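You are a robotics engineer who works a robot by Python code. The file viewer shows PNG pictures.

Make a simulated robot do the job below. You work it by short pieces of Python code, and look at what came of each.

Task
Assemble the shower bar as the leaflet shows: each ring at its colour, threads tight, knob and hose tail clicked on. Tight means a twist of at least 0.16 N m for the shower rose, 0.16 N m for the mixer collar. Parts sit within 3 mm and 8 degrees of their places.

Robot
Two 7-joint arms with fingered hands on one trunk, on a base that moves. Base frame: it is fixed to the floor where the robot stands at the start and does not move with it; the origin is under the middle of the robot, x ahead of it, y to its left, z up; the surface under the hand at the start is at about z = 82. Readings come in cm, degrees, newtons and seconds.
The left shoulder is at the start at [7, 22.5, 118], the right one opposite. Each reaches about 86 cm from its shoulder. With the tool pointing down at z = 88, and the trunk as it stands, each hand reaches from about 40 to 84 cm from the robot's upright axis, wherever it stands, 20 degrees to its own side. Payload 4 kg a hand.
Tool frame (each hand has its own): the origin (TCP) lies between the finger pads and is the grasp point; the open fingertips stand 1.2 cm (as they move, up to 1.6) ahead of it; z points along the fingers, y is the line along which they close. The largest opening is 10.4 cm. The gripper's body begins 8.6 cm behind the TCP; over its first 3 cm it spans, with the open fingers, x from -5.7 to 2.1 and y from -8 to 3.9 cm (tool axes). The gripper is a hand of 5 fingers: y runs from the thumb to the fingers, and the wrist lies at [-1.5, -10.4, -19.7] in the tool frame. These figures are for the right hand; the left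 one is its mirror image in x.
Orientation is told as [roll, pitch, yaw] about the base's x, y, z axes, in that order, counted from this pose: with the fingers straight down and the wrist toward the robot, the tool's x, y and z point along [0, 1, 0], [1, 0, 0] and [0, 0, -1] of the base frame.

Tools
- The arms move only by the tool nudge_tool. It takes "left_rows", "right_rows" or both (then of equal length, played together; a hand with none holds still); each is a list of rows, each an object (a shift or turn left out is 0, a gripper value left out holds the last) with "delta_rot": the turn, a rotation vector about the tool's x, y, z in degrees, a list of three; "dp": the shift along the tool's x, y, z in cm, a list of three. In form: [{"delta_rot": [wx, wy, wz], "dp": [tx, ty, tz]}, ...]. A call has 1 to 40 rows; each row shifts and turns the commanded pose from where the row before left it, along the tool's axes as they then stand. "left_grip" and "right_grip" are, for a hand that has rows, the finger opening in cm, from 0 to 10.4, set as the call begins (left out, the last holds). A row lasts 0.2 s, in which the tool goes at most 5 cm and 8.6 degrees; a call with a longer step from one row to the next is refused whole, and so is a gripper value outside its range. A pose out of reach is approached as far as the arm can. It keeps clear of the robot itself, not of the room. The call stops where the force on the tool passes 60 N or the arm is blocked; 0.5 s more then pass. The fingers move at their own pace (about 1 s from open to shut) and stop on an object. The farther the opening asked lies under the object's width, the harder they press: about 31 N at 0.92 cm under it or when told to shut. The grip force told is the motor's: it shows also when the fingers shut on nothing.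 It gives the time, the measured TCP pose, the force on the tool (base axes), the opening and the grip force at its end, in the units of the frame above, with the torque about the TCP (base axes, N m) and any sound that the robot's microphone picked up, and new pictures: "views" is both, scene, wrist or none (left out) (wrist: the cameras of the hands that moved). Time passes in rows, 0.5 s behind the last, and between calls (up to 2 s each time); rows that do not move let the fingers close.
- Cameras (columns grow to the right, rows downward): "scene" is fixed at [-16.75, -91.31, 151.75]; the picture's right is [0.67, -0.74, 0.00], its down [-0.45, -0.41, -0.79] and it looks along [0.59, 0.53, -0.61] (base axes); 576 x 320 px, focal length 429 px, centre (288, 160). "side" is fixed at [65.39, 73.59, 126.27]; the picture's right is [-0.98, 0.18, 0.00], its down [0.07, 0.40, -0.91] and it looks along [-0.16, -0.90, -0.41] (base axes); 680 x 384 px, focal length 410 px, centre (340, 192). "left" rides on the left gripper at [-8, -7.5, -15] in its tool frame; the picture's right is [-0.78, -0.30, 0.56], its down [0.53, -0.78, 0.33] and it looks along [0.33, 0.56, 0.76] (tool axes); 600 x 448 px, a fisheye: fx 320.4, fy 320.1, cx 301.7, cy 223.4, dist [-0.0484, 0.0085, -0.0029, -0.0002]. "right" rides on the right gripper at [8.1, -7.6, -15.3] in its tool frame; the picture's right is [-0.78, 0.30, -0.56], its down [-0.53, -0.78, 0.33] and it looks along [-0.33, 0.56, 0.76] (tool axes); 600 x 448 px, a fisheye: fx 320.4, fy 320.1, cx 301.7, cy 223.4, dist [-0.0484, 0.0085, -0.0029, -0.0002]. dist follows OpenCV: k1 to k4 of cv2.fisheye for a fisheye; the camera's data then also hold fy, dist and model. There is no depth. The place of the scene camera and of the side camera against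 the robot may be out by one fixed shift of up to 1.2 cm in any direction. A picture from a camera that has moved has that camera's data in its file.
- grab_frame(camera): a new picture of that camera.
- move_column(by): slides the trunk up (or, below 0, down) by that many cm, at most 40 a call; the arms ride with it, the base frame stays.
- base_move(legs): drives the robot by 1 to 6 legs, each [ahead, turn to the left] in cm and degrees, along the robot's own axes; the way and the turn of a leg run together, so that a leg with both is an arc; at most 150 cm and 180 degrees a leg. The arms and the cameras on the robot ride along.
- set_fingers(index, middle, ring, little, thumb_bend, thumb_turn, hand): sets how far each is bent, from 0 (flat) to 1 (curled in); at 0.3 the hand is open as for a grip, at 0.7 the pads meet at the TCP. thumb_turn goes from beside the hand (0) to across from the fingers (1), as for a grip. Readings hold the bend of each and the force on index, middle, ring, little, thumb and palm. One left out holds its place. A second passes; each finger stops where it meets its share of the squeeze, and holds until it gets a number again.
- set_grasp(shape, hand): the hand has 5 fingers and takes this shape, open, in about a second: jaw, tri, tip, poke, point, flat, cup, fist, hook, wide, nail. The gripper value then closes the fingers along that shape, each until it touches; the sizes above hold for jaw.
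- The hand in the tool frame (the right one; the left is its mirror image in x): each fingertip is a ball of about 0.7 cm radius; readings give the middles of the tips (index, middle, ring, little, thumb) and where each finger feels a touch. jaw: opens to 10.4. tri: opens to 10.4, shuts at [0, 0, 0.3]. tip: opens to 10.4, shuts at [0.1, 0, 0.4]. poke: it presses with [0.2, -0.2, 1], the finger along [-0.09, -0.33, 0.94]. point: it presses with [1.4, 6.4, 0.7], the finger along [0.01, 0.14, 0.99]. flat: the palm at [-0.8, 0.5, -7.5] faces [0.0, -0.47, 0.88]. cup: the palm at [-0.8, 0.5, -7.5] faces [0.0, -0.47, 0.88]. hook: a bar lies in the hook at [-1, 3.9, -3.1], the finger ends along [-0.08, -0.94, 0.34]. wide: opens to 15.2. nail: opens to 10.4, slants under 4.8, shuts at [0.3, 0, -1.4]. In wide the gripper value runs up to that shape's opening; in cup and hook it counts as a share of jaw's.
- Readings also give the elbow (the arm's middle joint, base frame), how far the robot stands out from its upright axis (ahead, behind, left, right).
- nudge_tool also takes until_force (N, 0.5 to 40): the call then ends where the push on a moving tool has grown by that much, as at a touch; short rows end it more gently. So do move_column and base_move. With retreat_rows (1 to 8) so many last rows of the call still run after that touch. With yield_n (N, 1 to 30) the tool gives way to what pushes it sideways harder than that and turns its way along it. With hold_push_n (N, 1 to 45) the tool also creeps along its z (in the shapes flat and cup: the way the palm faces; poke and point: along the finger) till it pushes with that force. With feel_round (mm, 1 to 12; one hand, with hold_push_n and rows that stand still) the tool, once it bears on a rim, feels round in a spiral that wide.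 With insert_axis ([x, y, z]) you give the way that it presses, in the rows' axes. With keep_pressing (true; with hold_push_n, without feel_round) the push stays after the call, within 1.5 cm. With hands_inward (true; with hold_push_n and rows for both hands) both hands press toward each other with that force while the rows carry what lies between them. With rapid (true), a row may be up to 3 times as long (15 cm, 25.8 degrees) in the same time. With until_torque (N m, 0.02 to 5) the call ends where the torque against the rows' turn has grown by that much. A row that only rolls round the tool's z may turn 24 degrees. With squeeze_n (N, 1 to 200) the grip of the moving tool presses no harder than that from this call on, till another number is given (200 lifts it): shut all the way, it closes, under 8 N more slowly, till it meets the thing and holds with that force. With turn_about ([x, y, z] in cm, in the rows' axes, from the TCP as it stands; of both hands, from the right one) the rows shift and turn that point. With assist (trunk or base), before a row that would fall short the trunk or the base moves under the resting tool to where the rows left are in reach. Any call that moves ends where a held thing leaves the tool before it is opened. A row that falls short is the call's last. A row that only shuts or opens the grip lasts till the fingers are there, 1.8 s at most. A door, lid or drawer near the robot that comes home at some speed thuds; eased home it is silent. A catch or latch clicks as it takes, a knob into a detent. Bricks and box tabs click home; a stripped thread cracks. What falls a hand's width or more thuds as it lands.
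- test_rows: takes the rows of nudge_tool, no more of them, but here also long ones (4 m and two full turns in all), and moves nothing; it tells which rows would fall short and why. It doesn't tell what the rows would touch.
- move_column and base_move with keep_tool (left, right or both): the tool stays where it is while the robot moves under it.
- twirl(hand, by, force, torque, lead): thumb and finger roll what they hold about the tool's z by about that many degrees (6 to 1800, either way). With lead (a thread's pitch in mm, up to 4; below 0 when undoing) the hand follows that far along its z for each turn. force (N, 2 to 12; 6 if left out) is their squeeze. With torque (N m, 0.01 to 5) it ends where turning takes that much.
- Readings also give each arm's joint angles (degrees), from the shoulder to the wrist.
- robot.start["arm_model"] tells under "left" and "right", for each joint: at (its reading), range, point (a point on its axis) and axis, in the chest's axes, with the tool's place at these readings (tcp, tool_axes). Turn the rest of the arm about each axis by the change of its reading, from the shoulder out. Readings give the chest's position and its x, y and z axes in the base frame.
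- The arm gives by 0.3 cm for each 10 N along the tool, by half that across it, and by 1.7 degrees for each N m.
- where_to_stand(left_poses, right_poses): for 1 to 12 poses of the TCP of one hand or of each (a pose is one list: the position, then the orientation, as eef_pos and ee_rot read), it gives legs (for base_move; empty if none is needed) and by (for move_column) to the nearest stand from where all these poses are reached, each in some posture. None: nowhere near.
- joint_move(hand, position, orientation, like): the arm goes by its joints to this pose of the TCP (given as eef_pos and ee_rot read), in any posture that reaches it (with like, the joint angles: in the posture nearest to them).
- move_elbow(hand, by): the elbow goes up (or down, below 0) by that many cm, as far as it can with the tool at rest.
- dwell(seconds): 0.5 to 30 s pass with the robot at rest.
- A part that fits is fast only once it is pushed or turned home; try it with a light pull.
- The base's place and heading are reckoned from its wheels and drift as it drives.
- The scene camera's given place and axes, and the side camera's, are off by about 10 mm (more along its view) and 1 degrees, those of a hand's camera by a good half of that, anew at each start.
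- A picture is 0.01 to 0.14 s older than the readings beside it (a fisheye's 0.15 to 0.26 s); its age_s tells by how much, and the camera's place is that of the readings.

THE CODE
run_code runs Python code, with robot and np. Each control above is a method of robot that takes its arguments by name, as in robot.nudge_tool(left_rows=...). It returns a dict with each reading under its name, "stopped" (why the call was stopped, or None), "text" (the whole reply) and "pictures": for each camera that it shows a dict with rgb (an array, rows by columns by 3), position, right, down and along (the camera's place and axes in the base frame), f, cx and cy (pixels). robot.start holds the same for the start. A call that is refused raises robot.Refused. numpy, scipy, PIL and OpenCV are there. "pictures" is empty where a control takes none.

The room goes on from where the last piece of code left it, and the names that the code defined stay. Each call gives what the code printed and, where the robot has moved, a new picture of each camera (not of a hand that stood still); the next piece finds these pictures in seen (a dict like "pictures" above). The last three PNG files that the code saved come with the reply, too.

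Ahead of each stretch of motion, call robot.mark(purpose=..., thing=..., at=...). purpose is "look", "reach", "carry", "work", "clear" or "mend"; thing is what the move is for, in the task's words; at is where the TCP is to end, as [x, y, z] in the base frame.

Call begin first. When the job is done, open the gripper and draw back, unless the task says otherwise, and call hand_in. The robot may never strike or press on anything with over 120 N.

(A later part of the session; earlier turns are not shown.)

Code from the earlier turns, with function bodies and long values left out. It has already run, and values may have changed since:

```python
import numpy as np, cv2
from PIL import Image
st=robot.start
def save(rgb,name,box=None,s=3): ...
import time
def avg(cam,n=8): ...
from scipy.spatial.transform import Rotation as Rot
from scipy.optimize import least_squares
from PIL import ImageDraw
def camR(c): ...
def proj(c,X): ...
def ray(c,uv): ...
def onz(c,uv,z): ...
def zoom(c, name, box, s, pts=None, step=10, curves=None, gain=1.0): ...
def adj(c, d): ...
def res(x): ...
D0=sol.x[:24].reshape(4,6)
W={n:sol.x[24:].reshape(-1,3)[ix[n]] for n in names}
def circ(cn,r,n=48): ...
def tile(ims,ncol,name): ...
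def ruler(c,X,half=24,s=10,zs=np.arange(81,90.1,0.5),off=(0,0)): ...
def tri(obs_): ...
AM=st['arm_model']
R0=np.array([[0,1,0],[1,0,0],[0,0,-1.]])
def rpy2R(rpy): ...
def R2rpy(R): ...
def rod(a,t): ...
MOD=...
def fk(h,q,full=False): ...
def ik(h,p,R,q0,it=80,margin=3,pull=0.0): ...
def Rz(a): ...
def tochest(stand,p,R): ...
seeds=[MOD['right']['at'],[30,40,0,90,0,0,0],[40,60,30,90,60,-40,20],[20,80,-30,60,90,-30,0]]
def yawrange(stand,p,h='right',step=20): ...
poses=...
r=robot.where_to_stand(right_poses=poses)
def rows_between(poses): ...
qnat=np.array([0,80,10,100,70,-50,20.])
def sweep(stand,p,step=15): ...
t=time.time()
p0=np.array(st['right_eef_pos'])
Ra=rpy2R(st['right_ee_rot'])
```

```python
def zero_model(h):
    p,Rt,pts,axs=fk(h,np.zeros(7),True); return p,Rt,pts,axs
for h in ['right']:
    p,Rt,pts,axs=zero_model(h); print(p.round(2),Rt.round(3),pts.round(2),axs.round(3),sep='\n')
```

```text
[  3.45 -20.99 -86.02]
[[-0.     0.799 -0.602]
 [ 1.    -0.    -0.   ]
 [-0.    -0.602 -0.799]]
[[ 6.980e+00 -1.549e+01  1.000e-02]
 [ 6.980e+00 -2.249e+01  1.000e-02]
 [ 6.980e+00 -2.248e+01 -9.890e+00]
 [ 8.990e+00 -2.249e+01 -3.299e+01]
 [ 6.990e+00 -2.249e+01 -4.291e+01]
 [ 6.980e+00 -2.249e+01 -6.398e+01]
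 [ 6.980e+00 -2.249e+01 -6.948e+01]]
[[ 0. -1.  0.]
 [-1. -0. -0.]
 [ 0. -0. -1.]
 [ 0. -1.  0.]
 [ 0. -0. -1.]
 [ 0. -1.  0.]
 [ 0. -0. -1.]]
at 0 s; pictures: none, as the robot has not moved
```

```python
import warnings; warnings.filterwarnings('ignore')
pz,Rtz,ptz,axz=zero_model('right'); SH=np.array([6.98,-22.49,0.01]); WZ=ptz[5]; wt=Rtz.T@(WZ-pz)
Ev=np.array([2.0,0,-33.0]); Fv=np.array([-2.0,0,-31.0])
q4s=np.linspace(7.2,170,2000); w4=np.array([Ev+rod(np.array([0,-1.,0]),np.radians(a))@Fv for a in q4s]); d4=np.linalg.norm(w4,axis=1)
RG=MOD['right']['rg']
def aik(pc,Rc,psis=np.arange(-180,180,5)):
    Wv=pc+Rc@wt-SH; d=np.linalg.norm(Wv)
    if d>d4[0] or d<d4[-1]: return None
    q4=np.interp(-d,-d4,q4s); R4=rod(np.array([0,-1.,0]),np.radians(q4)); w0=Ev+R4@Fv
    def frame(w,e):
        a=w/np.linalg.norm(w); b=e-a*(a@e); b/=np.linalg.norm(b); return np.c_[a,b,np.cross(a,b)]
    Rr=frame(Wv,np.array([0,0,-1.]))@frame(w0,Ev).T   # psi=0: elbow down
    Rs=Rot.from_rotvec(np.outer(np.radians(psis),Wv/d)).as_matrix()@Rr
    e=-Rot.from_matrix(Rs).as_euler('YXZ',degrees=True)
    wr=lambda a:(a+180)%360-180
    e2=np.c_[wr(e[:,0]+180),wr(180-e[:,1]),wr(e[:,2]+180)]
    Rw=np.transpose(Rs@R4,(0,2,1))@(Rc@Rtz.T)
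    f=-Rot.from_matrix(Rw).as_euler('ZYZ',degrees=True)   # q6<=0
    f2=np.c_[wr(f[:,0]+180),-f[:,1],wr(f[:,2]+180)]
    Q=np.array([np.c_[a,np.full(len(psis),q4),b] for a in (e,e2) for b in (f,f2)])
    M=np.minimum(Q-RG[:,0],RG[:,1]-Q).min(2)
    El=SH+Rs@Ev
    return Q,M,El
pc,Rc=fk('right',MOD['right']['at']); Q,M,El=aik(pc,Rc); i=np.unravel_index(np.abs(Q-MOD['right']['at']).sum(2).argmin(),M.shape); print(i,Q[i].round(1),np.arange(-180,180,5)[i[1]])
def rmap(stand,p):
    yaws=np.arange(-180,181,5); img=np.zeros((72,len(yaws),3),np.uint8)+30
    for j,y in enumerate(yaws):
        r=aik(*tochest(stand,p,rpy2R([0,0,y])))
        if r is None: continue
        Q,M,El=r
        ok=(El[:,1]<-14)|(El[:,0]>24)
        img[:,j,0]=np.where((M[0]>2)&ok,255,30); img[:,j,1]=np.where((M[2]>2)&ok,220,30); img[:,j,2]=np.where((np.maximum(M[1],M[3])>2)&ok,255,30)
    im=Image.fromarray(img).resize((146,144),Image.NEAREST); d=ImageDraw.Draw(im)
    for x in (36,72,108): d.line([(x,0),(x,144)],fill=(120,120,120)); d.line([(0,x),(146,x)],fill=(90,90,90))
    d.rectangle([0,0,145,143],outline=(255,255,255))
    return im
def sheet(stands,ns,name):
    ims=[]
    for s in stands:
        for n in ns:
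            im=rmap(s,W[n]+[0,0,2 if n in('p1','p2','p3','p4','p5','mixer','inlet') else -0.5]); ImageDraw.Draw(im).text((3,2),n+' '+str(s).replace(' ',''),fill=(255,255,0)); ims.append(im)
    tile(ims,len(ns),name)
sheet([(0,0,35,118),(0,0,35,124),(0,0,45,128),(0,0,0,118),(0,0,0,130),(0,0,20,130),(0,0,-30,124)],['P1','yellow','cart','knob','inlet','mixer','p1','p2','p3','p4','p5'],'a.png')
```

```text
(np.int64(2), np.int64(14)) [-11.3 122.   26.9 113.  101.1 -59.   40.1] -110
at 0 s; pictures: a.png
```

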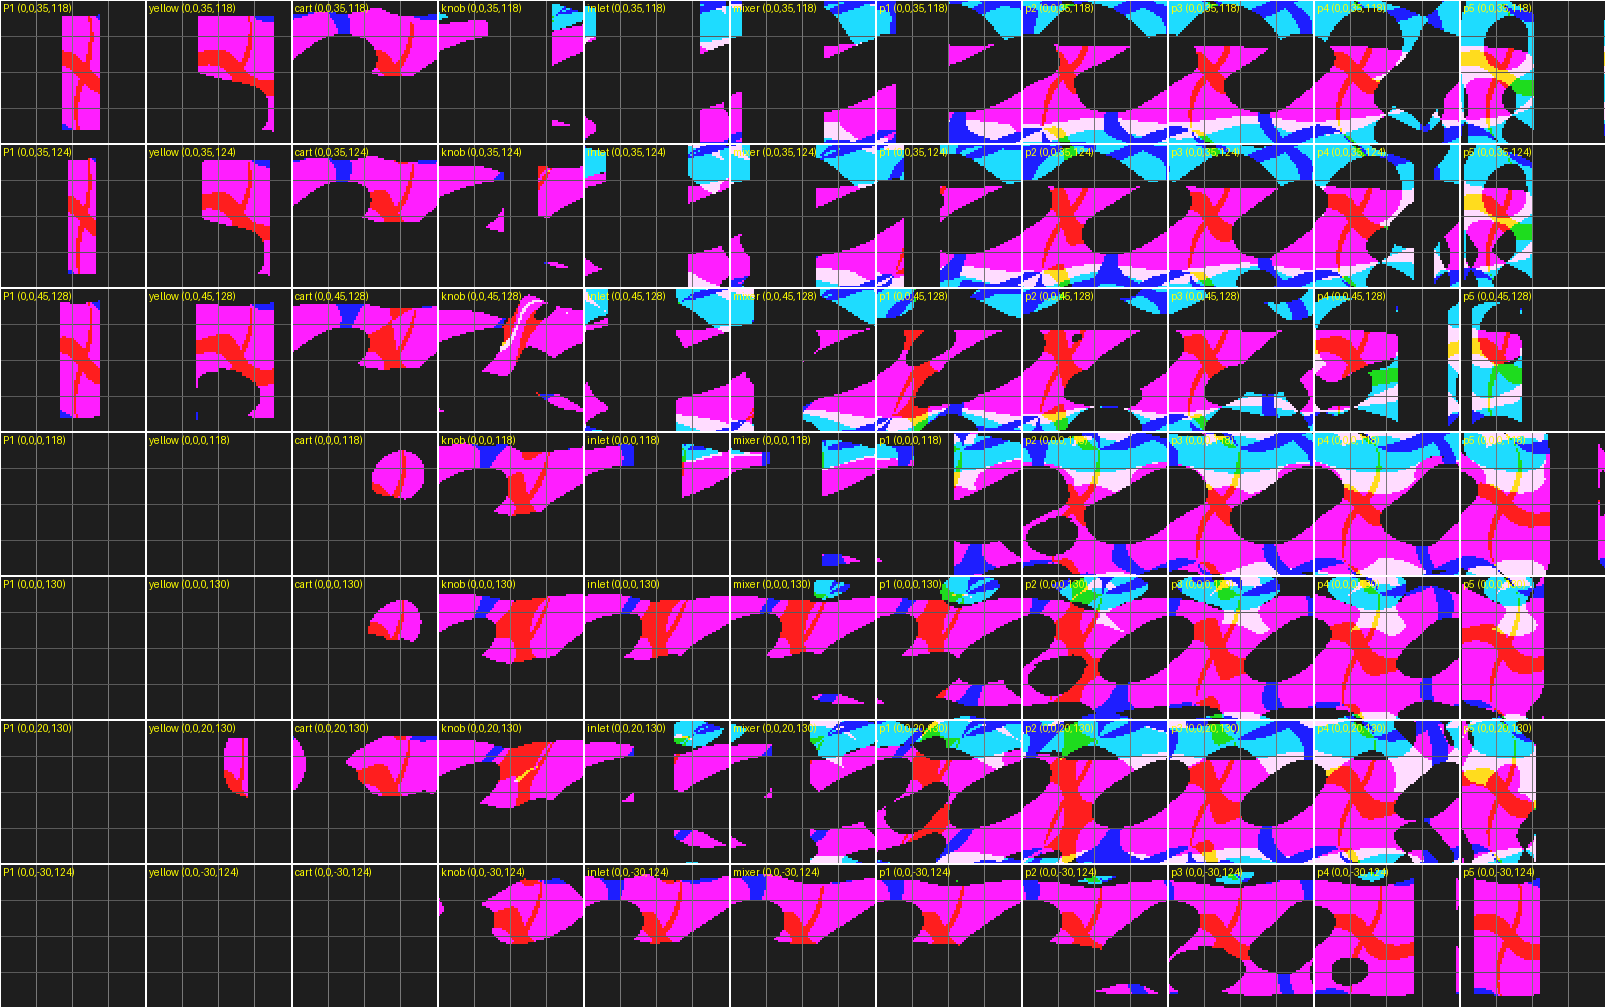

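```python
sheet([(0,0,25,118),(0,0,25,126),(0,0,25,134),(0,0,30,120),(0,0,30,128),(0,0,30,136),(0,0,10,132)],['P1','green','yellow','blue','RD','RE','p1','p2','p3','p4','p5'],'a.png')
def vtest(stand,seq):
    poses=[(p0,Ra)]
    for p,y in seq:
        pc,Rc=tochest(stand,p,rpy2R([0,0,y])); poses.append((pc+[0,0,118.05],Rc))
    r=robot.test_rows(right_rows=rows_between(poses)); return r['text'].split('\nright fingertips')[0]
for stand in [(0,0,25,126),(0,0,30,128),(0,0,25,134)]:
    for n,y in [('p1',-20),('p1',20),('p2',-40),('p3',-60),('p5',-70)]:
        print(stand,n,y,vtest(stand,[([53,4,95],30),([53,4,85],30),([53,4,96],30),([45,-25,96],0),(W[n]+[0,0,8],y),(W[n]+[0,0,1],y)]))
```

```text
(0, 0, 25, 126) p1 -20 right hand would fall short: row 2, 3, 4, 5, 6 (row 2: joint 1, 2 at its end (1 is at the shoulder); short by 6.7 cm and 0.0 degrees; another posture of the arm reaches the last pose; with assist the robot looks for a place from which the rows are in reach)
(0, 0, 25, 126) p1 20 right hand would fall short: row 2, 3, 4, 5, 6 (row 2: joint 1, 2 at its end (1 is at the shoulder); short by 6.7 cm and 0.0 degrees; another posture of the arm reaches the last pose; with assist the robot looks for a place from which the rows are in reach)
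(0, 0, 25, 126) p2 -40 right hand would fall short: row 2, 3, 4, 5, 6 (row 2: joint 1, 2 at its end (1 is at the shoulder); short by 6.7 cm and 0.0 degrees; another posture of the arm reaches the last pose; with assist the robot looks for a place from which the rows are in reach)
(0, 0, 25, 126) p3 -60 right hand would fall short: row 2, 3, 4, 5, 6 (row 2: joint 1, 2 at its end (1 is at the shoulder); short by 6.7 cm and 0.0 degrees; another posture of the arm reaches the last pose; with assist the robot looks for a place from which the rows are in reach)
(0, 0, 25, 126) p5 -70 right hand would fall short: row 2, 3, 4, 5 (row 2: joint 1, 2 at its end (1 is at the shoulder); short by 6.7 cm and 0.0 degrees; another posture of the arm reaches the last pose; with assist the robot looks for a place from which the rows are in reach)
(0, 0, 30, 128) p1 -20 right hand would fall short: row 2, 3, 4, 5, 6 (row 2: joint 1, 2 at its end (1 is at the shoulder); short by 6.1 cm and 0.0 degrees; another posture of the arm reaches the last pose; with assist the robot looks for a place from which the rows are in reach)
(0, 0, 30, 128) p1 20 right hand would fall short: row 2, 3, 4, 5, 6 (row 2: joint 1, 2 at its end (1 is at the shoulder); short by 6.1 cm and 0.0 degrees; another posture of the arm reaches the last pose; with assist the robot looks for a place from which the rows are in reach)
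(0, 0, 30, 128) p2 -40 right hand would fall short: row 2, 3, 4, 5, 6 (row 2: joint 1, 2 at its end (1 is at the shoulder); short by 6.1 cm and 0.0 degrees; another posture of the arm reaches the last pose; with assist the robot looks for a place from which the rows are in reach)
(0, 0, 30, 128) p3 -60 right hand would fall short: row 2, 3, 4, 5 (row 2: joint 1, 2 at its end (1 is at the shoulder); short by 6.1 cm and 0.0 degrees; another posture of the arm reaches the last pose; with assist the robot looks for a place from which the rows are in reach)
(0, 0, 30, 128) p5 -70 right hand would fall short: row 2, 3, 4, 5 (row 2: joint 1, 2 at its end (1 is at the shoulder); short by 6.1 cm and 0.0 degrees; another posture of the arm reaches the last pose; with assist the robot looks for a place from which the rows are in reach)
(0, 0, 25, 134) p1 -20 right hand would fall short: row 1, 2, 3, 4 (row 1: joint 1, 2 at its end (1 is at the shoulder); short by 4.0 cm and 0.0 degrees; another posture of the arm reaches the last pose; with assist the robot looks for a place from which the rows are in reach)
(0, 0, 25, 134) p1 20 right hand would fall short: row 1, 2, 3, 4 (row 1: joint 1, 2 at its end (1 is at the shoulder); short by 4.0 cm and 0.0 degrees; another posture of the arm reaches the last pose; with assist the robot looks for a place from which the rows are in reach)
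(0, 0, 25, 134) p2 -40 right hand would fall short: row 1, 2, 3, 4 (row 1: joint 1, 2 at its end (1 is at the shoulder); short by 4.0 cm and 0.0 degrees; another posture of the arm reaches the last pose; with assist the robot looks for a place from which the rows are in reach)
(0, 0, 25, 134) p3 -60 right hand would fall short: row 1, 2, 3, 4 (row 1: joint 1, 2 at its end (1 is at the shoulder); short by 4.0 cm and 0.0 degrees; another posture of the arm reaches the last pose; with assist the robot looks for a place from which the rows are in reach)
(0, 0, 25, 134) p5 -70 right hand would fall short: row 1, 2, 3, 4, 6 (row 1: joint 1, 2 at its end (1 is at the shoulder); short by 4.0 cm and 0.0 degrees; another posture of the arm reaches the last pose; with assist the robot looks for a place from which the rows are in reach)
at 0 s; pictures: scene, side, a.png
```

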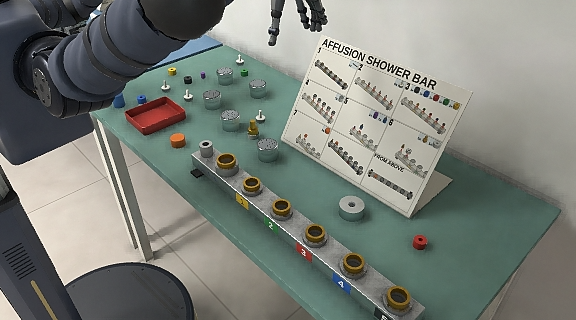

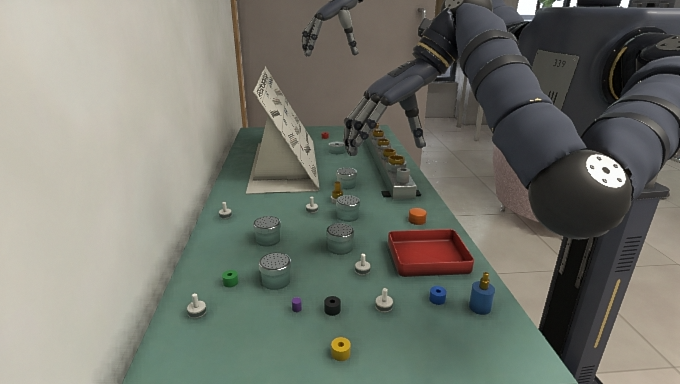

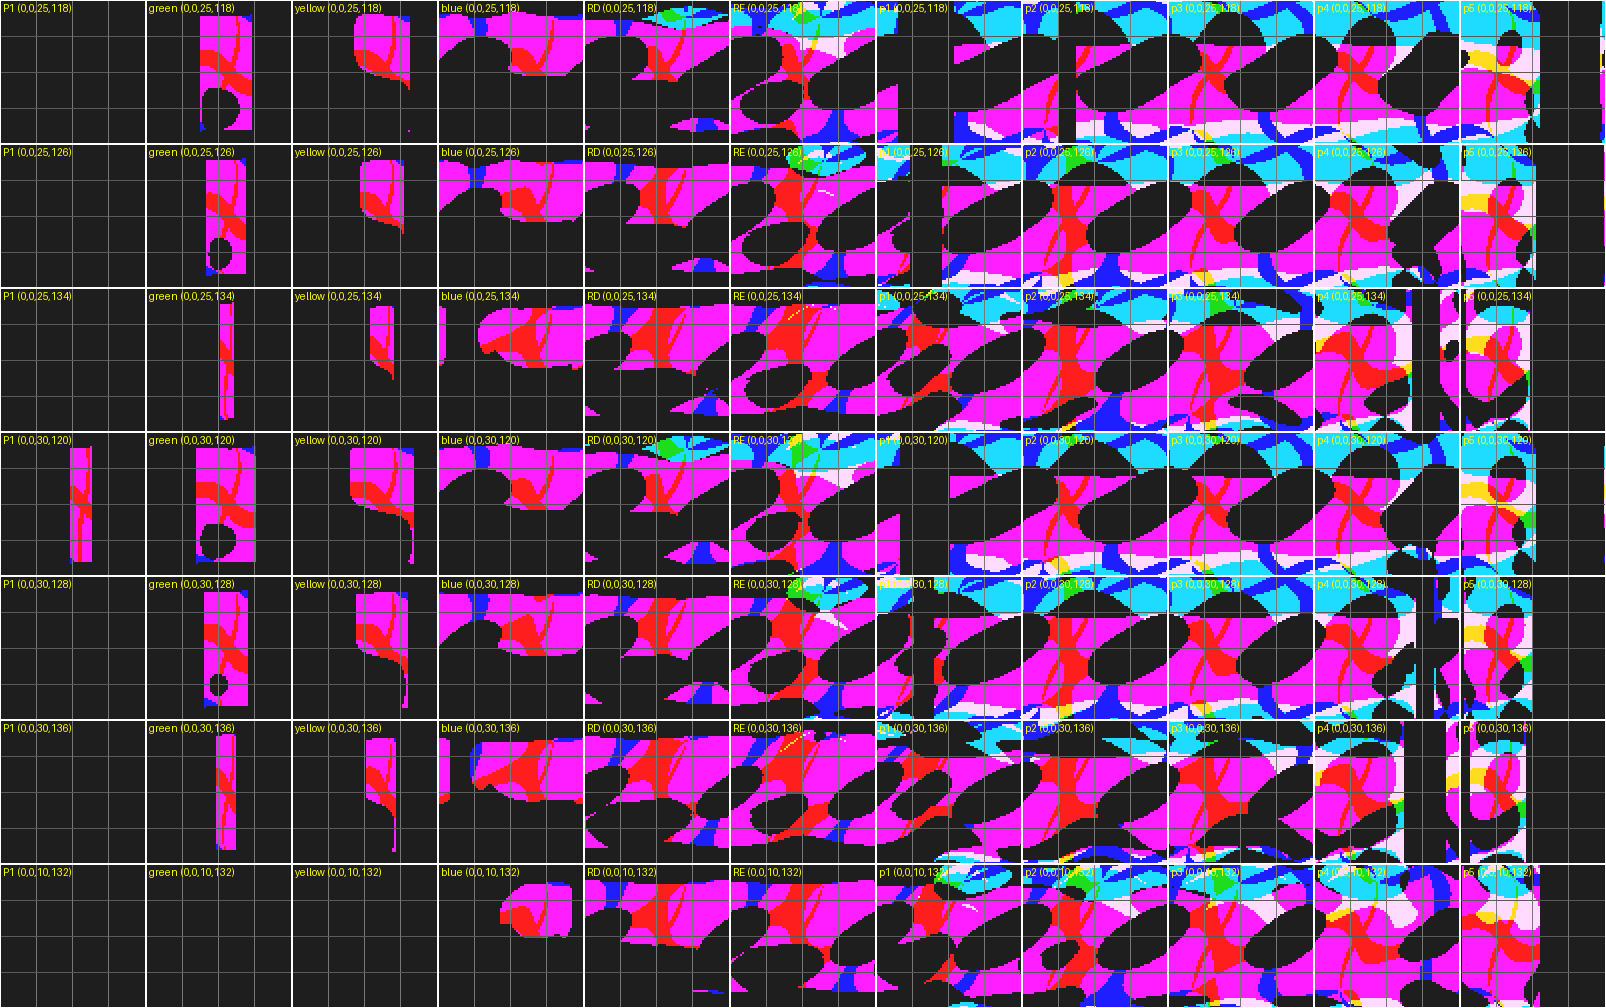

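```python
from scipy.spatial.transform import Slerp
LAST=dict(st)
def upd(r):
    for k,v in r.items():
        if k!='pictures': LAST[k]=v
    return r
def pose(h='right'): return np.array(LAST[h+'_eef_pos'],float),rpy2R(LAST[h+'_ee_rot'])
def brief(r,h='right'):
    print('t',r.get('time'),'stop',r.get('stopped'),'pos',r.get(h+'_eef_pos'),'rot',r.get(h+'_ee_rot'),'F',r.get(h+'_ft_force'),'T',r.get(h+'_torque'),'gap',r.get(h+'_finger_gap'),'grip',r.get(h+'_grasp_force'),'ff',r.get(h+'_finger forces'))
    known=('time','trunk travel','robot x','stands out','chest')
    for l in r['text'].split('\n'):
        k=l.split(':')[0]
        if k.startswith(known) or k.split('_',1)[-1] in ('eef_pos','ee_rot','ft_force','torque','finger_gap','grasp_force','shape','bend','finger forces','fingertips','joint angles','elbow'): continue
        print('   |',l)
def plan(wps,h='right',v=4.0,w=7.5,acc=1.3,blend=4.0,start=None):
    """wps: [(pos, yaw or rpy or R)] -> smooth list of poses, one per row"""
    p,R=start if start is not None else pose(h)
    Ps=[p];Rs=[R]
    for q,o in wps:
        Ps.append(np.array(q,float))
        Rs.append(Rs[-1] if o is None else (o if np.shape(o)==(3,3) else rpy2R([0,0,o] if np.isscalar(o) else o)))
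    # dense path with rounded corners
    n=len(Ps); L=[max(np.linalg.norm(Ps[i+1]-Ps[i]),np.degrees(Rot.from_matrix(Rs[i].T@Rs[i+1]).magnitude())*v/w,1e-3) for i in range(n-1)]
    S=np.r_[0,np.cumsum(L)]; sl=Slerp(S,Rot.from_matrix(np.array(Rs))); Ps=np.array(Ps)
    lin=lambda s:np.array([np.interp(s,S,Ps[:,k]) for k in range(3)])
    def at(s):
        for i in range(1,n-1):
            b=min(blend,L[i-1]*0.5,L[i]*0.5)
            if abs(s-S[i])<b:
                u=(s-S[i]+b)/(2*b); return (1-u)**2*lin(S[i]-b)+2*u*(1-u)*Ps[i]+u*u*lin(S[i]+b)
        return lin(s)
    N=1
    while True:
        k=np.arange(N); sp=np.minimum(np.minimum(k+0.6,N-k-0.4)*acc,v)
        if sp.sum()>=S[-1]: break
        N+=1
    ss=np.r_[0,np.cumsum(sp)]*S[-1]/sp.sum(); ss[-1]=S[-1]
    return [(at(s),sl(s).as_matrix()) for s in ss]
def test(wps,h='right',**k):
    rows=rows_between(plan(wps,h,**k)); r=robot.test_rows(**{h+'_rows':rows}); return len(rows),r['text'].split('\n'+h+' fingertips')[0]
def go(wps,h='right',grip=None,still=0,pk={},check=True,**k):
    rows=rows_between(plan(wps,h,**pk))+[dict(dp=[0,0,0])]*still
    assert len(rows)<=40,len(rows)
    if check:
        t=robot.test_rows(**{h+'_rows':rows})['text']
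        if 'would fall short' in t: raise RuntimeError(t)
    a={h+'_rows':rows}
    if grip is not None: a[h+'_grip']=grip
    r=upd(robot.nudge_tool(**a,**k)); brief(r,h); return r
for p,y in [([25,52,106.4],60),([20,55,104],70),([30,52,106.4],45),([15,58,104],80)]:
    print(p,y,test([([48,32,106.4],20),(p,y)],'left'))
# joint path of the right arm into the elbow-down posture
stand=(0,0,45,130)
for tp,y in [([68,16,104],30),([72,17,100],30),([76,18.5,96],30)]:
    Q,M,El=aik(*tochest(stand,tp,rpy2R([0,0,y])))
    for j in (22,26):
        q=Q[0,j]; print(tp,q.round(0),M[0,j].round(0))
        print(np.array([Rz(45)@fk('right',MOD['right']['at']*(1-u)+q*u)[0]+[0,0,130] for u in np.linspace(0,1,6)]).round(0).tolist())
```

```text
[25, 52, 106.4] 60 (16, 'every row is in reach')
[20, 55, 104] 70 (18, 'every row is in reach')
[30, 52, 106.4] 45 (15, 'every row is in reach')
[15, 58, 104] 80 (19, 'left hand would fall short: row 13 (row 13: joint 4 at its end (1 is at the shoulder); short by 2.0 cm and 3.0 degrees; another posture of the arm reaches the last pose; with assist the robot looks for a place from which the rows are in reach)')
[68, 16, 104] [ 49.  58. -46. 100.  44. -75.  48.] 40.0
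[[58.0, 12.0, 128.0], [65.0, 4.0, 126.0], [69.0, 0.0, 120.0], [71.0, 1.0, 112.0], [70.0, 7.0, 107.0], [68.0, 16.0, 104.0]]
[68, 16, 104] [ 35.  46. -22. 100.  34. -84.  35.] 31.0
[[58.0, 12.0, 128.0], [66.0, 5.0, 126.0], [70.0, 1.0, 120.0], [71.0, 1.0, 113.0], [71.0, 7.0, 107.0], [68.0, 16.0, 104.0]]
[72, 17, 100] [ 49.  54. -48.  87.  43. -67.  43.] 48.0
[[58.0, 12.0, 128.0], [67.0, 4.0, 126.0], [72.0, -0.0, 119.0], [74.0, 1.0, 111.0], [74.0, 7.0, 104.0], [72.0, 17.0, 100.0]]
[72, 17, 100] [ 37.  43. -24.  87.  33. -75.  31.] 40.0
[[58.0, 12.0, 128.0], [67.0, 5.0, 127.0], [73.0, -0.0, 120.0], [75.0, 0.0, 112.0], [75.0, 7.0, 104.0], [72.0, 17.0, 100.0]]
[76, 18.5, 96] [ 52.  48. -53.  72.  44. -58.  37.] 57.0
[[58.0, 12.0, 128.0], [69.0, 4.0, 127.0], [76.0, -2.0, 119.0], [78.0, -0.0, 108.0], [78.0, 7.0, 100.0], [76.0, 19.0, 96.0]]
[76, 18.5, 96] [ 42.  40. -29.  72.  33. -66.  26.] 49.0
[[58.0, 12.0, 128.0], [69.0, 4.0, 128.0], [76.0, -2.0, 121.0], [80.0, -1.0, 110.0], [79.0, 6.0, 101.0], [76.0, 19.0, 96.0]]
at 0 s; pictures: scene, side
```

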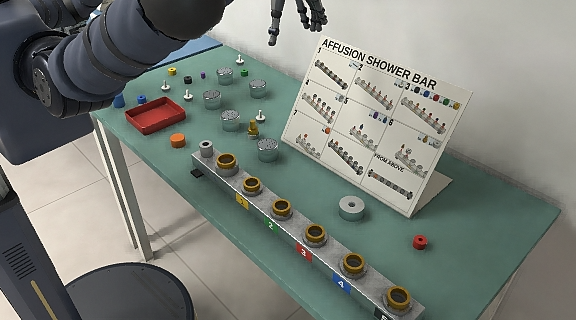

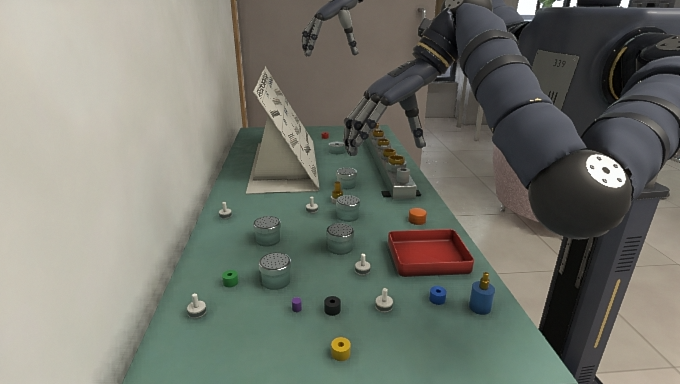

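```python
robot.mark(purpose='reach',thing='first valve pin: take the working stand, left hand out of the way',at=[68,16,104])
r=upd(robot.move_column(by=12)); brief(r)
r=go([([44,32,118.4],20),([30,48,118.4],45)],'left')
r=upd(robot.base_move(legs=[[0,45]])); brief(r); print(r['text'])
```

```text
t 2.0 stop None pos [49.53, -32.74, 128.41] rot [0.0, -0.1, 0.1] F [-0.9, 0.3, -0.3] T [0.0, 0.03, 0.02] gap 10.35 grip 0.0 ff [0.0, 0.0, 0.1, 0.0, 0.0, 0.1]
t 5.2 stop None pos [29.9, 48.08, 118.7] rot [0.0, -0.3, 44.6] F [-0.7, 0.3, 0.8] T [-0.01, 0.01, 0.03] gap 10.39 grip 0.0 ff [0.0, 0.1, 0.0, 0.1, 0.0, 0.0]
   | left joints allow a turn about the tool's z of: [160.0, -40.0]
t 8.0 stop None pos [57.96, 13.13, 128.27] rot [0.0, 0.0, 46.2] F [-0.2, -0.8, 0.2] T [-0.03, -0.04, -0.01] gap 10.35 grip 0.1 ff [0.0, 0.0, 0.0, 0.1, 0.0, 0.0]
time: 8.0
left_eef_pos: [-13.98, 54.87, 118.65]
left_ee_rot: [0.0, -0.4, 91.4]
left_ft_force: [0.2, -1.3, 0.5]
left_torque: [-0.01, -0.01, -0.01]
left_finger_gap: 10.39
left_grasp_force: 0.1
left_shape: jaw
left_bend: [0.3, 0.3, 0.3, 0.3, 0.3, 0.97]
left_finger forces: [0.0, 0.0, 0.0, 0.1, 0.0, 0.1]
left_fingertips: [[-0.56, 5.77, 0.35], [1.11, 5.93, 0.37], [2.79, 5.97, -0.13], [4.35, 5.71, -1.92], [-0.08, -5.98, 0.16]]
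left_joint angles: [75.9, 120.8, -59.8, 140.5, 74.1, -81.4, 68.6]
left_elbow: [-42.66, 30.15, 134.81]
right_eef_pos: [57.96, 13.13, 128.27]
right_ee_rot: [0.0, 0.0, 46.2]
right_ft_force: [-0.2, -0.8, 0.2]
right_torque: [-0.03, -0.04, -0.01]
right_finger_gap: 10.35
right_grasp_force: 0.1
right_shape: jaw
right_bend: [0.3, 0.3, 0.3, 0.3, 0.3, 0.97]
right_finger forces: [0.0, 0.0, 0.0, 0.1, 0.0, 0.0]
right_fingertips: [[0.68, 5.73, 0.34], [-1.11, 5.88, 0.37], [-2.83, 5.93, 0.05], [-4.3, 5.69, -1.95], [-0.09, -5.92, 0.17]]
right_joint angles: [-9.9, 123.7, 24.6, 112.8, 102.6, -57.3, 39.5]
right_elbow: [44.16, -25.29, 148.28]
trunk travel left (down, up): [-79.4, 14.6]
robot x, y, heading: [-0.18, -0.04, 46.1]
stands out: [57.2, 27.0, 59.0, 57.6]
chest position: [0.09, -0.0, 129.9]
chest axes: [[0.6918, 0.7221, -0.0002], [-0.7221, 0.6918, 0.0], [0.0001, 0.0001, 1.0]]
at 8 s; pictures: scene, right, left, side
```

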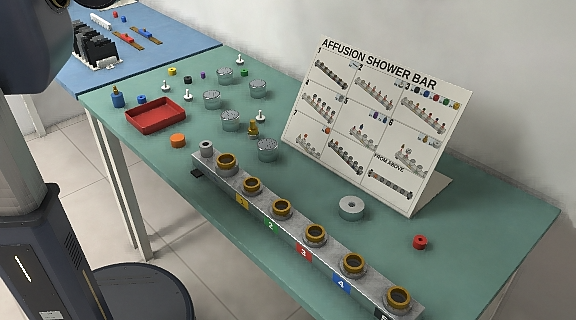

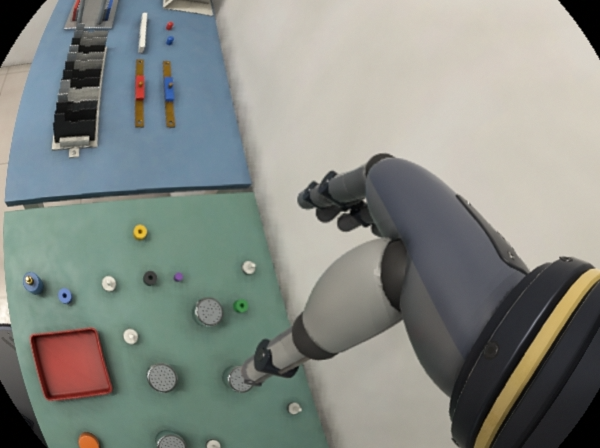

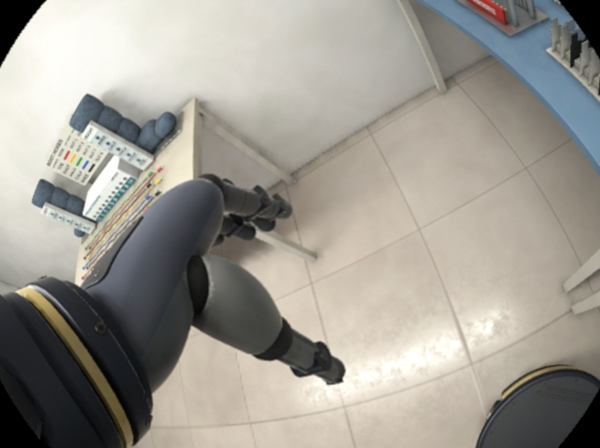

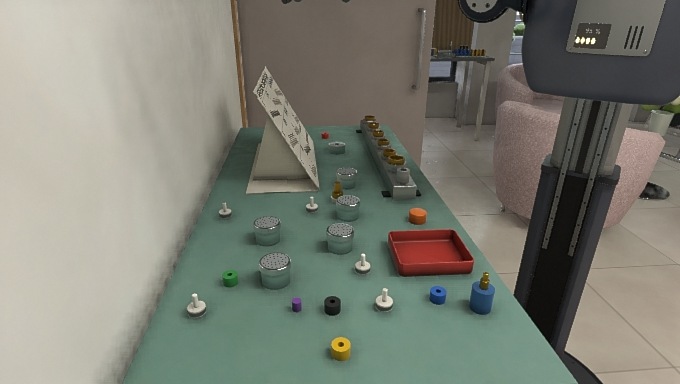

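```python
VIEWS=[]; EPOCH=1
def snap(tag,n=3,cam='right'):
    c=avg(cam,n); c['tag']=tag; c['epoch']=EPOCH; c['pose']=pose('right'); c['tips']=LAST['right_fingertips']; c['gap']=LAST['right_finger_gap']
    if cam=='right': VIEWS.append(c)
    return c
REF={c:avg(c,8) for c in ('scene','side')}
V=snap('high46')
robot.mark(purpose='reach',thing='first valve pin (farthest)',at=[71,16,101])
r=upd(robot.set_grasp(shape='tip',hand='right')); brief(r); print(r['right_fingertips'],r['right_bend'])
Q,M,El=aik(*tochest((0,0,46.2,130),[71,16,101],rpy2R([0,0,30])))
r=upd(robot.joint_move(hand='right',position=[71,16,101],orientation=[0,0,30],like=[float(v) for v in Q[0,23]])); brief(r); print(r['right_joint angles'],r['chest position'])
V=snap('overP1')
```

```text
t 8.8 stop None pos [57.94, 13.09, 128.29] rot [0.0, 0.0, 46.2] F [-0.5, 0.2, -0.9] T [0.03, -0.02, 0.01] gap 9.76 grip 0.0 ff [0.0, 0.1, 0.0, 0.1, 0.0, 0.0]
[[-0.02, 5.84, 0.17], [-0.95, -0.36, -4.56], [-2.47, -0.71, -5.28], [-3.62, -0.89, -5.6], [-0.09, -5.92, 0.17]] [0.31, 0.92, 0.93, 0.92, 0.33, 0.97]
t 12.0 stop None pos [71.06, 15.91, 101.03] rot [-0.1, -0.2, 30.0] F [0.7, 1.2, -0.6] T [0.01, -0.04, -0.02] gap 9.76 grip 0.0 ff [0.0, 0.0, 0.0, 0.0, 0.0, 0.0]
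[40.0, 54.4, -34.8, 92.9, 40.2, -72.0, 40.0] [0.08, -0.02, 129.87]
at 12 s; pictures: scene, right, side
```

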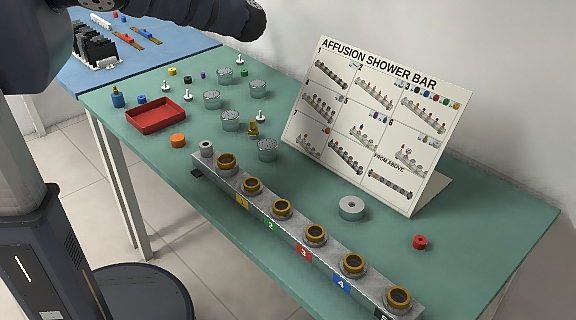

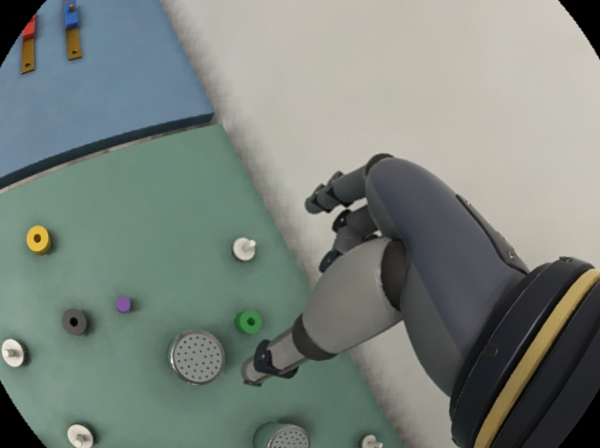

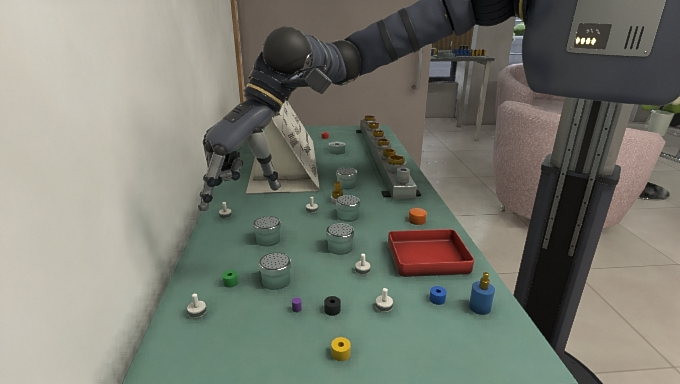

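```python
from scipy.ndimage import map_coordinates, gaussian_filter
def samp(img,uv):
    # continuous coords (pixel i covers [i,i+1))
    sh=uv.shape[:-1]; co=[uv[...,1].ravel()-0.5,uv[...,0].ravel()-0.5]
    return np.stack([map_coordinates(img[...,k],co,order=3,mode='nearest',prefilter=False) for k in range(img.shape[2])],-1).reshape(*sh,-1)
def fimg(c):
    if '_f' not in c: c['_f']=c['rgb'].astype(float)
    return c['_f']
def rays(c,uv):
    uv=np.atleast_2d(uv)
    if c.get('model')=='fisheye':
        a=(uv[:,0]-c['cx'])/c['f']; b=(uv[:,1]-c['cy'])/c['fy']; td=np.maximum(np.hypot(a,b),1e-9); th=td.copy(); k=c['dist']
        for i in range(12): th=td/(1+k[0]*th**2+k[1]*th**4+k[2]*th**6+k[3]*th**8)
        d=np.c_[a/td*np.sin(th),b/td*np.sin(th),np.cos(th)]
    else:
        d=np.c_[(uv[:,0]-c['cx'])/c['f'],(uv[:,1]-c['cy'])/c['f'],np.ones(len(uv))]; d/=np.linalg.norm(d,axis=1)[:,None]
    return d@camR(c)
def onzs(c,uv,z):
    d=rays(c,uv); return c['position']+d*((z-c['position'][2])/d[:,2])[:,None]
def cpts(c,cn,r,a):
    X=np.c_[cn[0]+r*np.cos(a),cn[1]+r*np.sin(a),np.full(len(a),cn[2])]
    X2=np.c_[cn[0]+r*np.cos(a+1e-3),cn[1]+r*np.sin(a+1e-3),np.full(len(a),cn[2])]
    u=proj(c,X); t=proj(c,X2)-u; t/=np.linalg.norm(t,axis=1)[:,None]; n=np.c_[t[:,1],-t[:,0]]
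    n*=np.sign(np.sum(n*(u-proj(c,cn)),1))[:,None]
    return u,n
def resp(img,u,n,pol):
    if pol=='dark':  # dark line
        return (0.5*(samp(img,u+1.3*n)+samp(img,u-1.3*n))-samp(img,u)).mean(-1)*2
    g=samp(img,u-0.6*n)-samp(img,u+0.6*n)   # inside minus outside
    if pol==0: return np.linalg.norm(g,axis=-1)/1.7
    if np.isscalar(pol): return pol*g.mean(-1)
    return g@np.array(pol,float)
def fitc(c,cn,circs,search=4,arc=None,freer=False,N=72,win=1.5,mask=None):
    """circs: [(r,dz,pol[,arc])]; arc=(a0,a1) degrees, measured from the direction toward the camera"""
    img=fimg(c); cn=np.array(cn,float); a0=np.arctan2(c['position'][1]-cn[1],c['position'][0]-cn[0])
    As=[]
    for ci in circs:
        ar=ci[3] if len(ci)>3 else arc
        a=np.linspace(-180,180,N,endpoint=False)
        if ar is not None:
            ar=[ar] if np.isscalar(ar[0]) else ar
            a=np.concatenate([np.arange(x,y,360/N) for x,y in ar])
        a=a0+np.radians(a)
        u,n=cpts(c,cn+[0,0,ci[1]],ci[0],a)
        ok=(u[:,0]>3)&(u[:,0]<img.shape[1]-3)&(u[:,1]>3)&(u[:,1]<img.shape[0]-3)
        if mask is not None: ok&=mask(u)
        As.append(a[ok])
    if search>0:
        g=np.arange(-search,search+.01,0.75); G=np.stack(np.meshgrid(g,g),-1).reshape(-1,1,2); sc=0
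        for ci,a in zip(circs,As):
            u,n=cpts(c,cn+[0,0,ci[1]],ci[0],a); rr=resp(img,u[None]+G,n[None],ci[2]); sc=sc+(np.sign(rr)*np.sqrt(np.abs(rr))).sum(1)
        cn=onz(c,proj(c,cn)[0]+G[sc.argmax(),0],cn[2])
    rs=np.array([ci[0] for ci in circs],float); ts=np.arange(-win,win+.01,0.1)
    for it in range(3):
        E=[];Wt=[];Nn=[];K=[];U=[]
        for k,(ci,a) in enumerate(zip(circs,As)):
            u,n=cpts(c,cn+[0,0,ci[1]],rs[k],a); rr=resp(img,u[:,None]+ts[None,:,None]*n[:,None],n[:,None],ci[2])
            j=rr.argmax(1); m=rr.max(1); ok=(j>0)&(j<len(ts)-1)&(m>2.5)
            e=u+ts[j][:,None]*n; X=onzs(c,e[ok],cn[2]+ci[1]) if ok.any() else np.zeros((0,3))
            u2,_=cpts(c,cn+[0,0,ci[1]],rs[k]+0.01,a); sc_=np.sum((u2-u)*n,1)/0.01
            E.append(X);Wt.append((np.minimum(1,m/12)*sc_)[ok]);K.append(np.full(ok.sum(),k));U.append(e[ok])
        E=np.concatenate(E);Wt=np.concatenate(Wt);K=np.concatenate(K);U=np.concatenate(U)
        if len(E)<6: return None
        r0=np.array([ci[0] for ci in circs],float)
        f=lambda x:np.r_[(np.hypot(E[:,0]-x[0],E[:,1]-x[1])-x[2:][K])*Wt,(x[2:]-r0)*(3 if freer else 60)]
        s=least_squares(f,np.r_[cn[:2],rs],loss='cauchy',f_scale=0.3); cn[:2]=s.x[:2]; rs=s.x[2:]
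    rr=s.fun[:len(E)]
    return dict(c=cn,r=rs,uv=proj(c,cn)[0],E=U,n=int((np.abs(rr)<0.5).sum()),tot=sum(len(a) for a in As),rms=float(np.median(np.abs(rr))),circs=circs)
def showfit(c,f,half=26,s=6,label=''):
    p=f['uv']; box=(int(p[0]-half),int(p[1]-half),int(p[0]+half),int(p[1]+half))
    im=zoom(c,None,box,s,pts=[p],step=0,curves=[proj(c,circ(f['c']+[0,0,ci[1]],r,28)) for ci,r in zip(f['circs'],f['r'])])
    ImageDraw.Draw(im).text((3,3),label,fill=(255,255,0)); return im
SPEC={}
for n in ['yellow','black','green','blue','red']: SPEC[n]=[(0.43,0,-1),(1.35,0,0)]
for n in ['RA','RB','RC','RD','RE']: SPEC[n]=[(2.3,0,1)]
for n in ['P1','P2','P3','P4','P5']: SPEC[n]=[(1.35,0,1)]
SPEC['purple']=[(0.73,0,0)]; SPEC['knob']=[(1.9,0,0)]; SPEC['collar']=[(0.8,0,-1),(2.85,0,0)]
for n in ['p1','p2','p3','p4','p5']: SPEC[n]=[(1.48,0,-1),(1.93,0,0)]
SPEC['mixer']=[(1.88,0,-1),(2.27,0,0)]; SPEC['inlet']=[(0.85,0,-1),(1.6,0,0)]
WC={n:W[n].copy() for n in W}
for n in ['P1','P2','P3','P4','P5']: WC[n][2]=82.7
HE=D0[3].copy()
ims=[]
for V,ns in [(VIEWS[0],['yellow','black','green','blue','purple','P1','P2','P3','P5','RA','RC']),(VIEWS[1],['yellow','black','green','purple','P1','P2','P3','RA','RB'])]:
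    c=adj(V,HE)
    for n in ns:
        f=fitc(c,WC[n],SPEC[n],search=7,freer=True)
        print(V['tag'],n,(f['c']-WC[n]).round(2),f['r'].round(2),f['n'],f['tot'],round(f['rms'],2))
        ims.append(showfit(c,f,half=32,s=4.5,label=n))
tile(ims,5,'a.png')
```

```text
high46 yellow [-0.28  0.3   0.  ] [0.4  1.35] 144 144 0.1
high46 black [-0.26  0.24  0.  ] [0.41 1.32] 115 144 0.09
high46 green [-0.1   0.38  0.  ] [0.4  1.34] 134 144 0.03
high46 blue [-0.26  0.13  0.  ] [0.39 1.32] 144 144 0.02
high46 purple [-0.19  0.45  0.  ] [0.71] 72 72 0.09
high46 P1 [-0.03  0.51  0.  ] [1.4] 66 72 0.1
high46 P2 [-0.25  0.22  0.  ] [1.37] 72 72 0.09
high46 P3 [-0.15  0.27  0.  ] [1.37] 72 72 0.08
high46 P5 [0.18 0.08 0.  ] [1.4] 62 72 0.1
high46 RA [-0.05  0.43  0.  ] [2.38] 66 72 0.11
high46 RC [-0.19  0.19  0.  ] [2.39] 66 72 0.1
overP1 yellow [-0.13  0.45  0.  ] [0.44 1.35] 144 144 0.0
overP1 black [-0.13  0.4   0.  ] [0.44 1.34] 138 144 0.09
overP1 green [0.01 0.51 0.  ] [0.45 1.33] 142 144 0.09
overP1 purple [-0.05  0.58  0.  ] [0.74] 68 72 0.11
overP1 P1 [0.06 0.66 0.  ] [1.4] 64 72 0.1
overP1 P2 [-0.18  0.33  0.  ] [1.38] 72 72 0.1
overP1 P3 [-0.07  0.37  0.  ] [1.4] 48 48 0.09
overP1 RA [0.03 0.57 0.  ] [2.39] 72 72 0.1
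overP1 RB [0.07 0.47 0.  ] [2.78] 21 30 0.08
at 12 s; pictures: a.png
```

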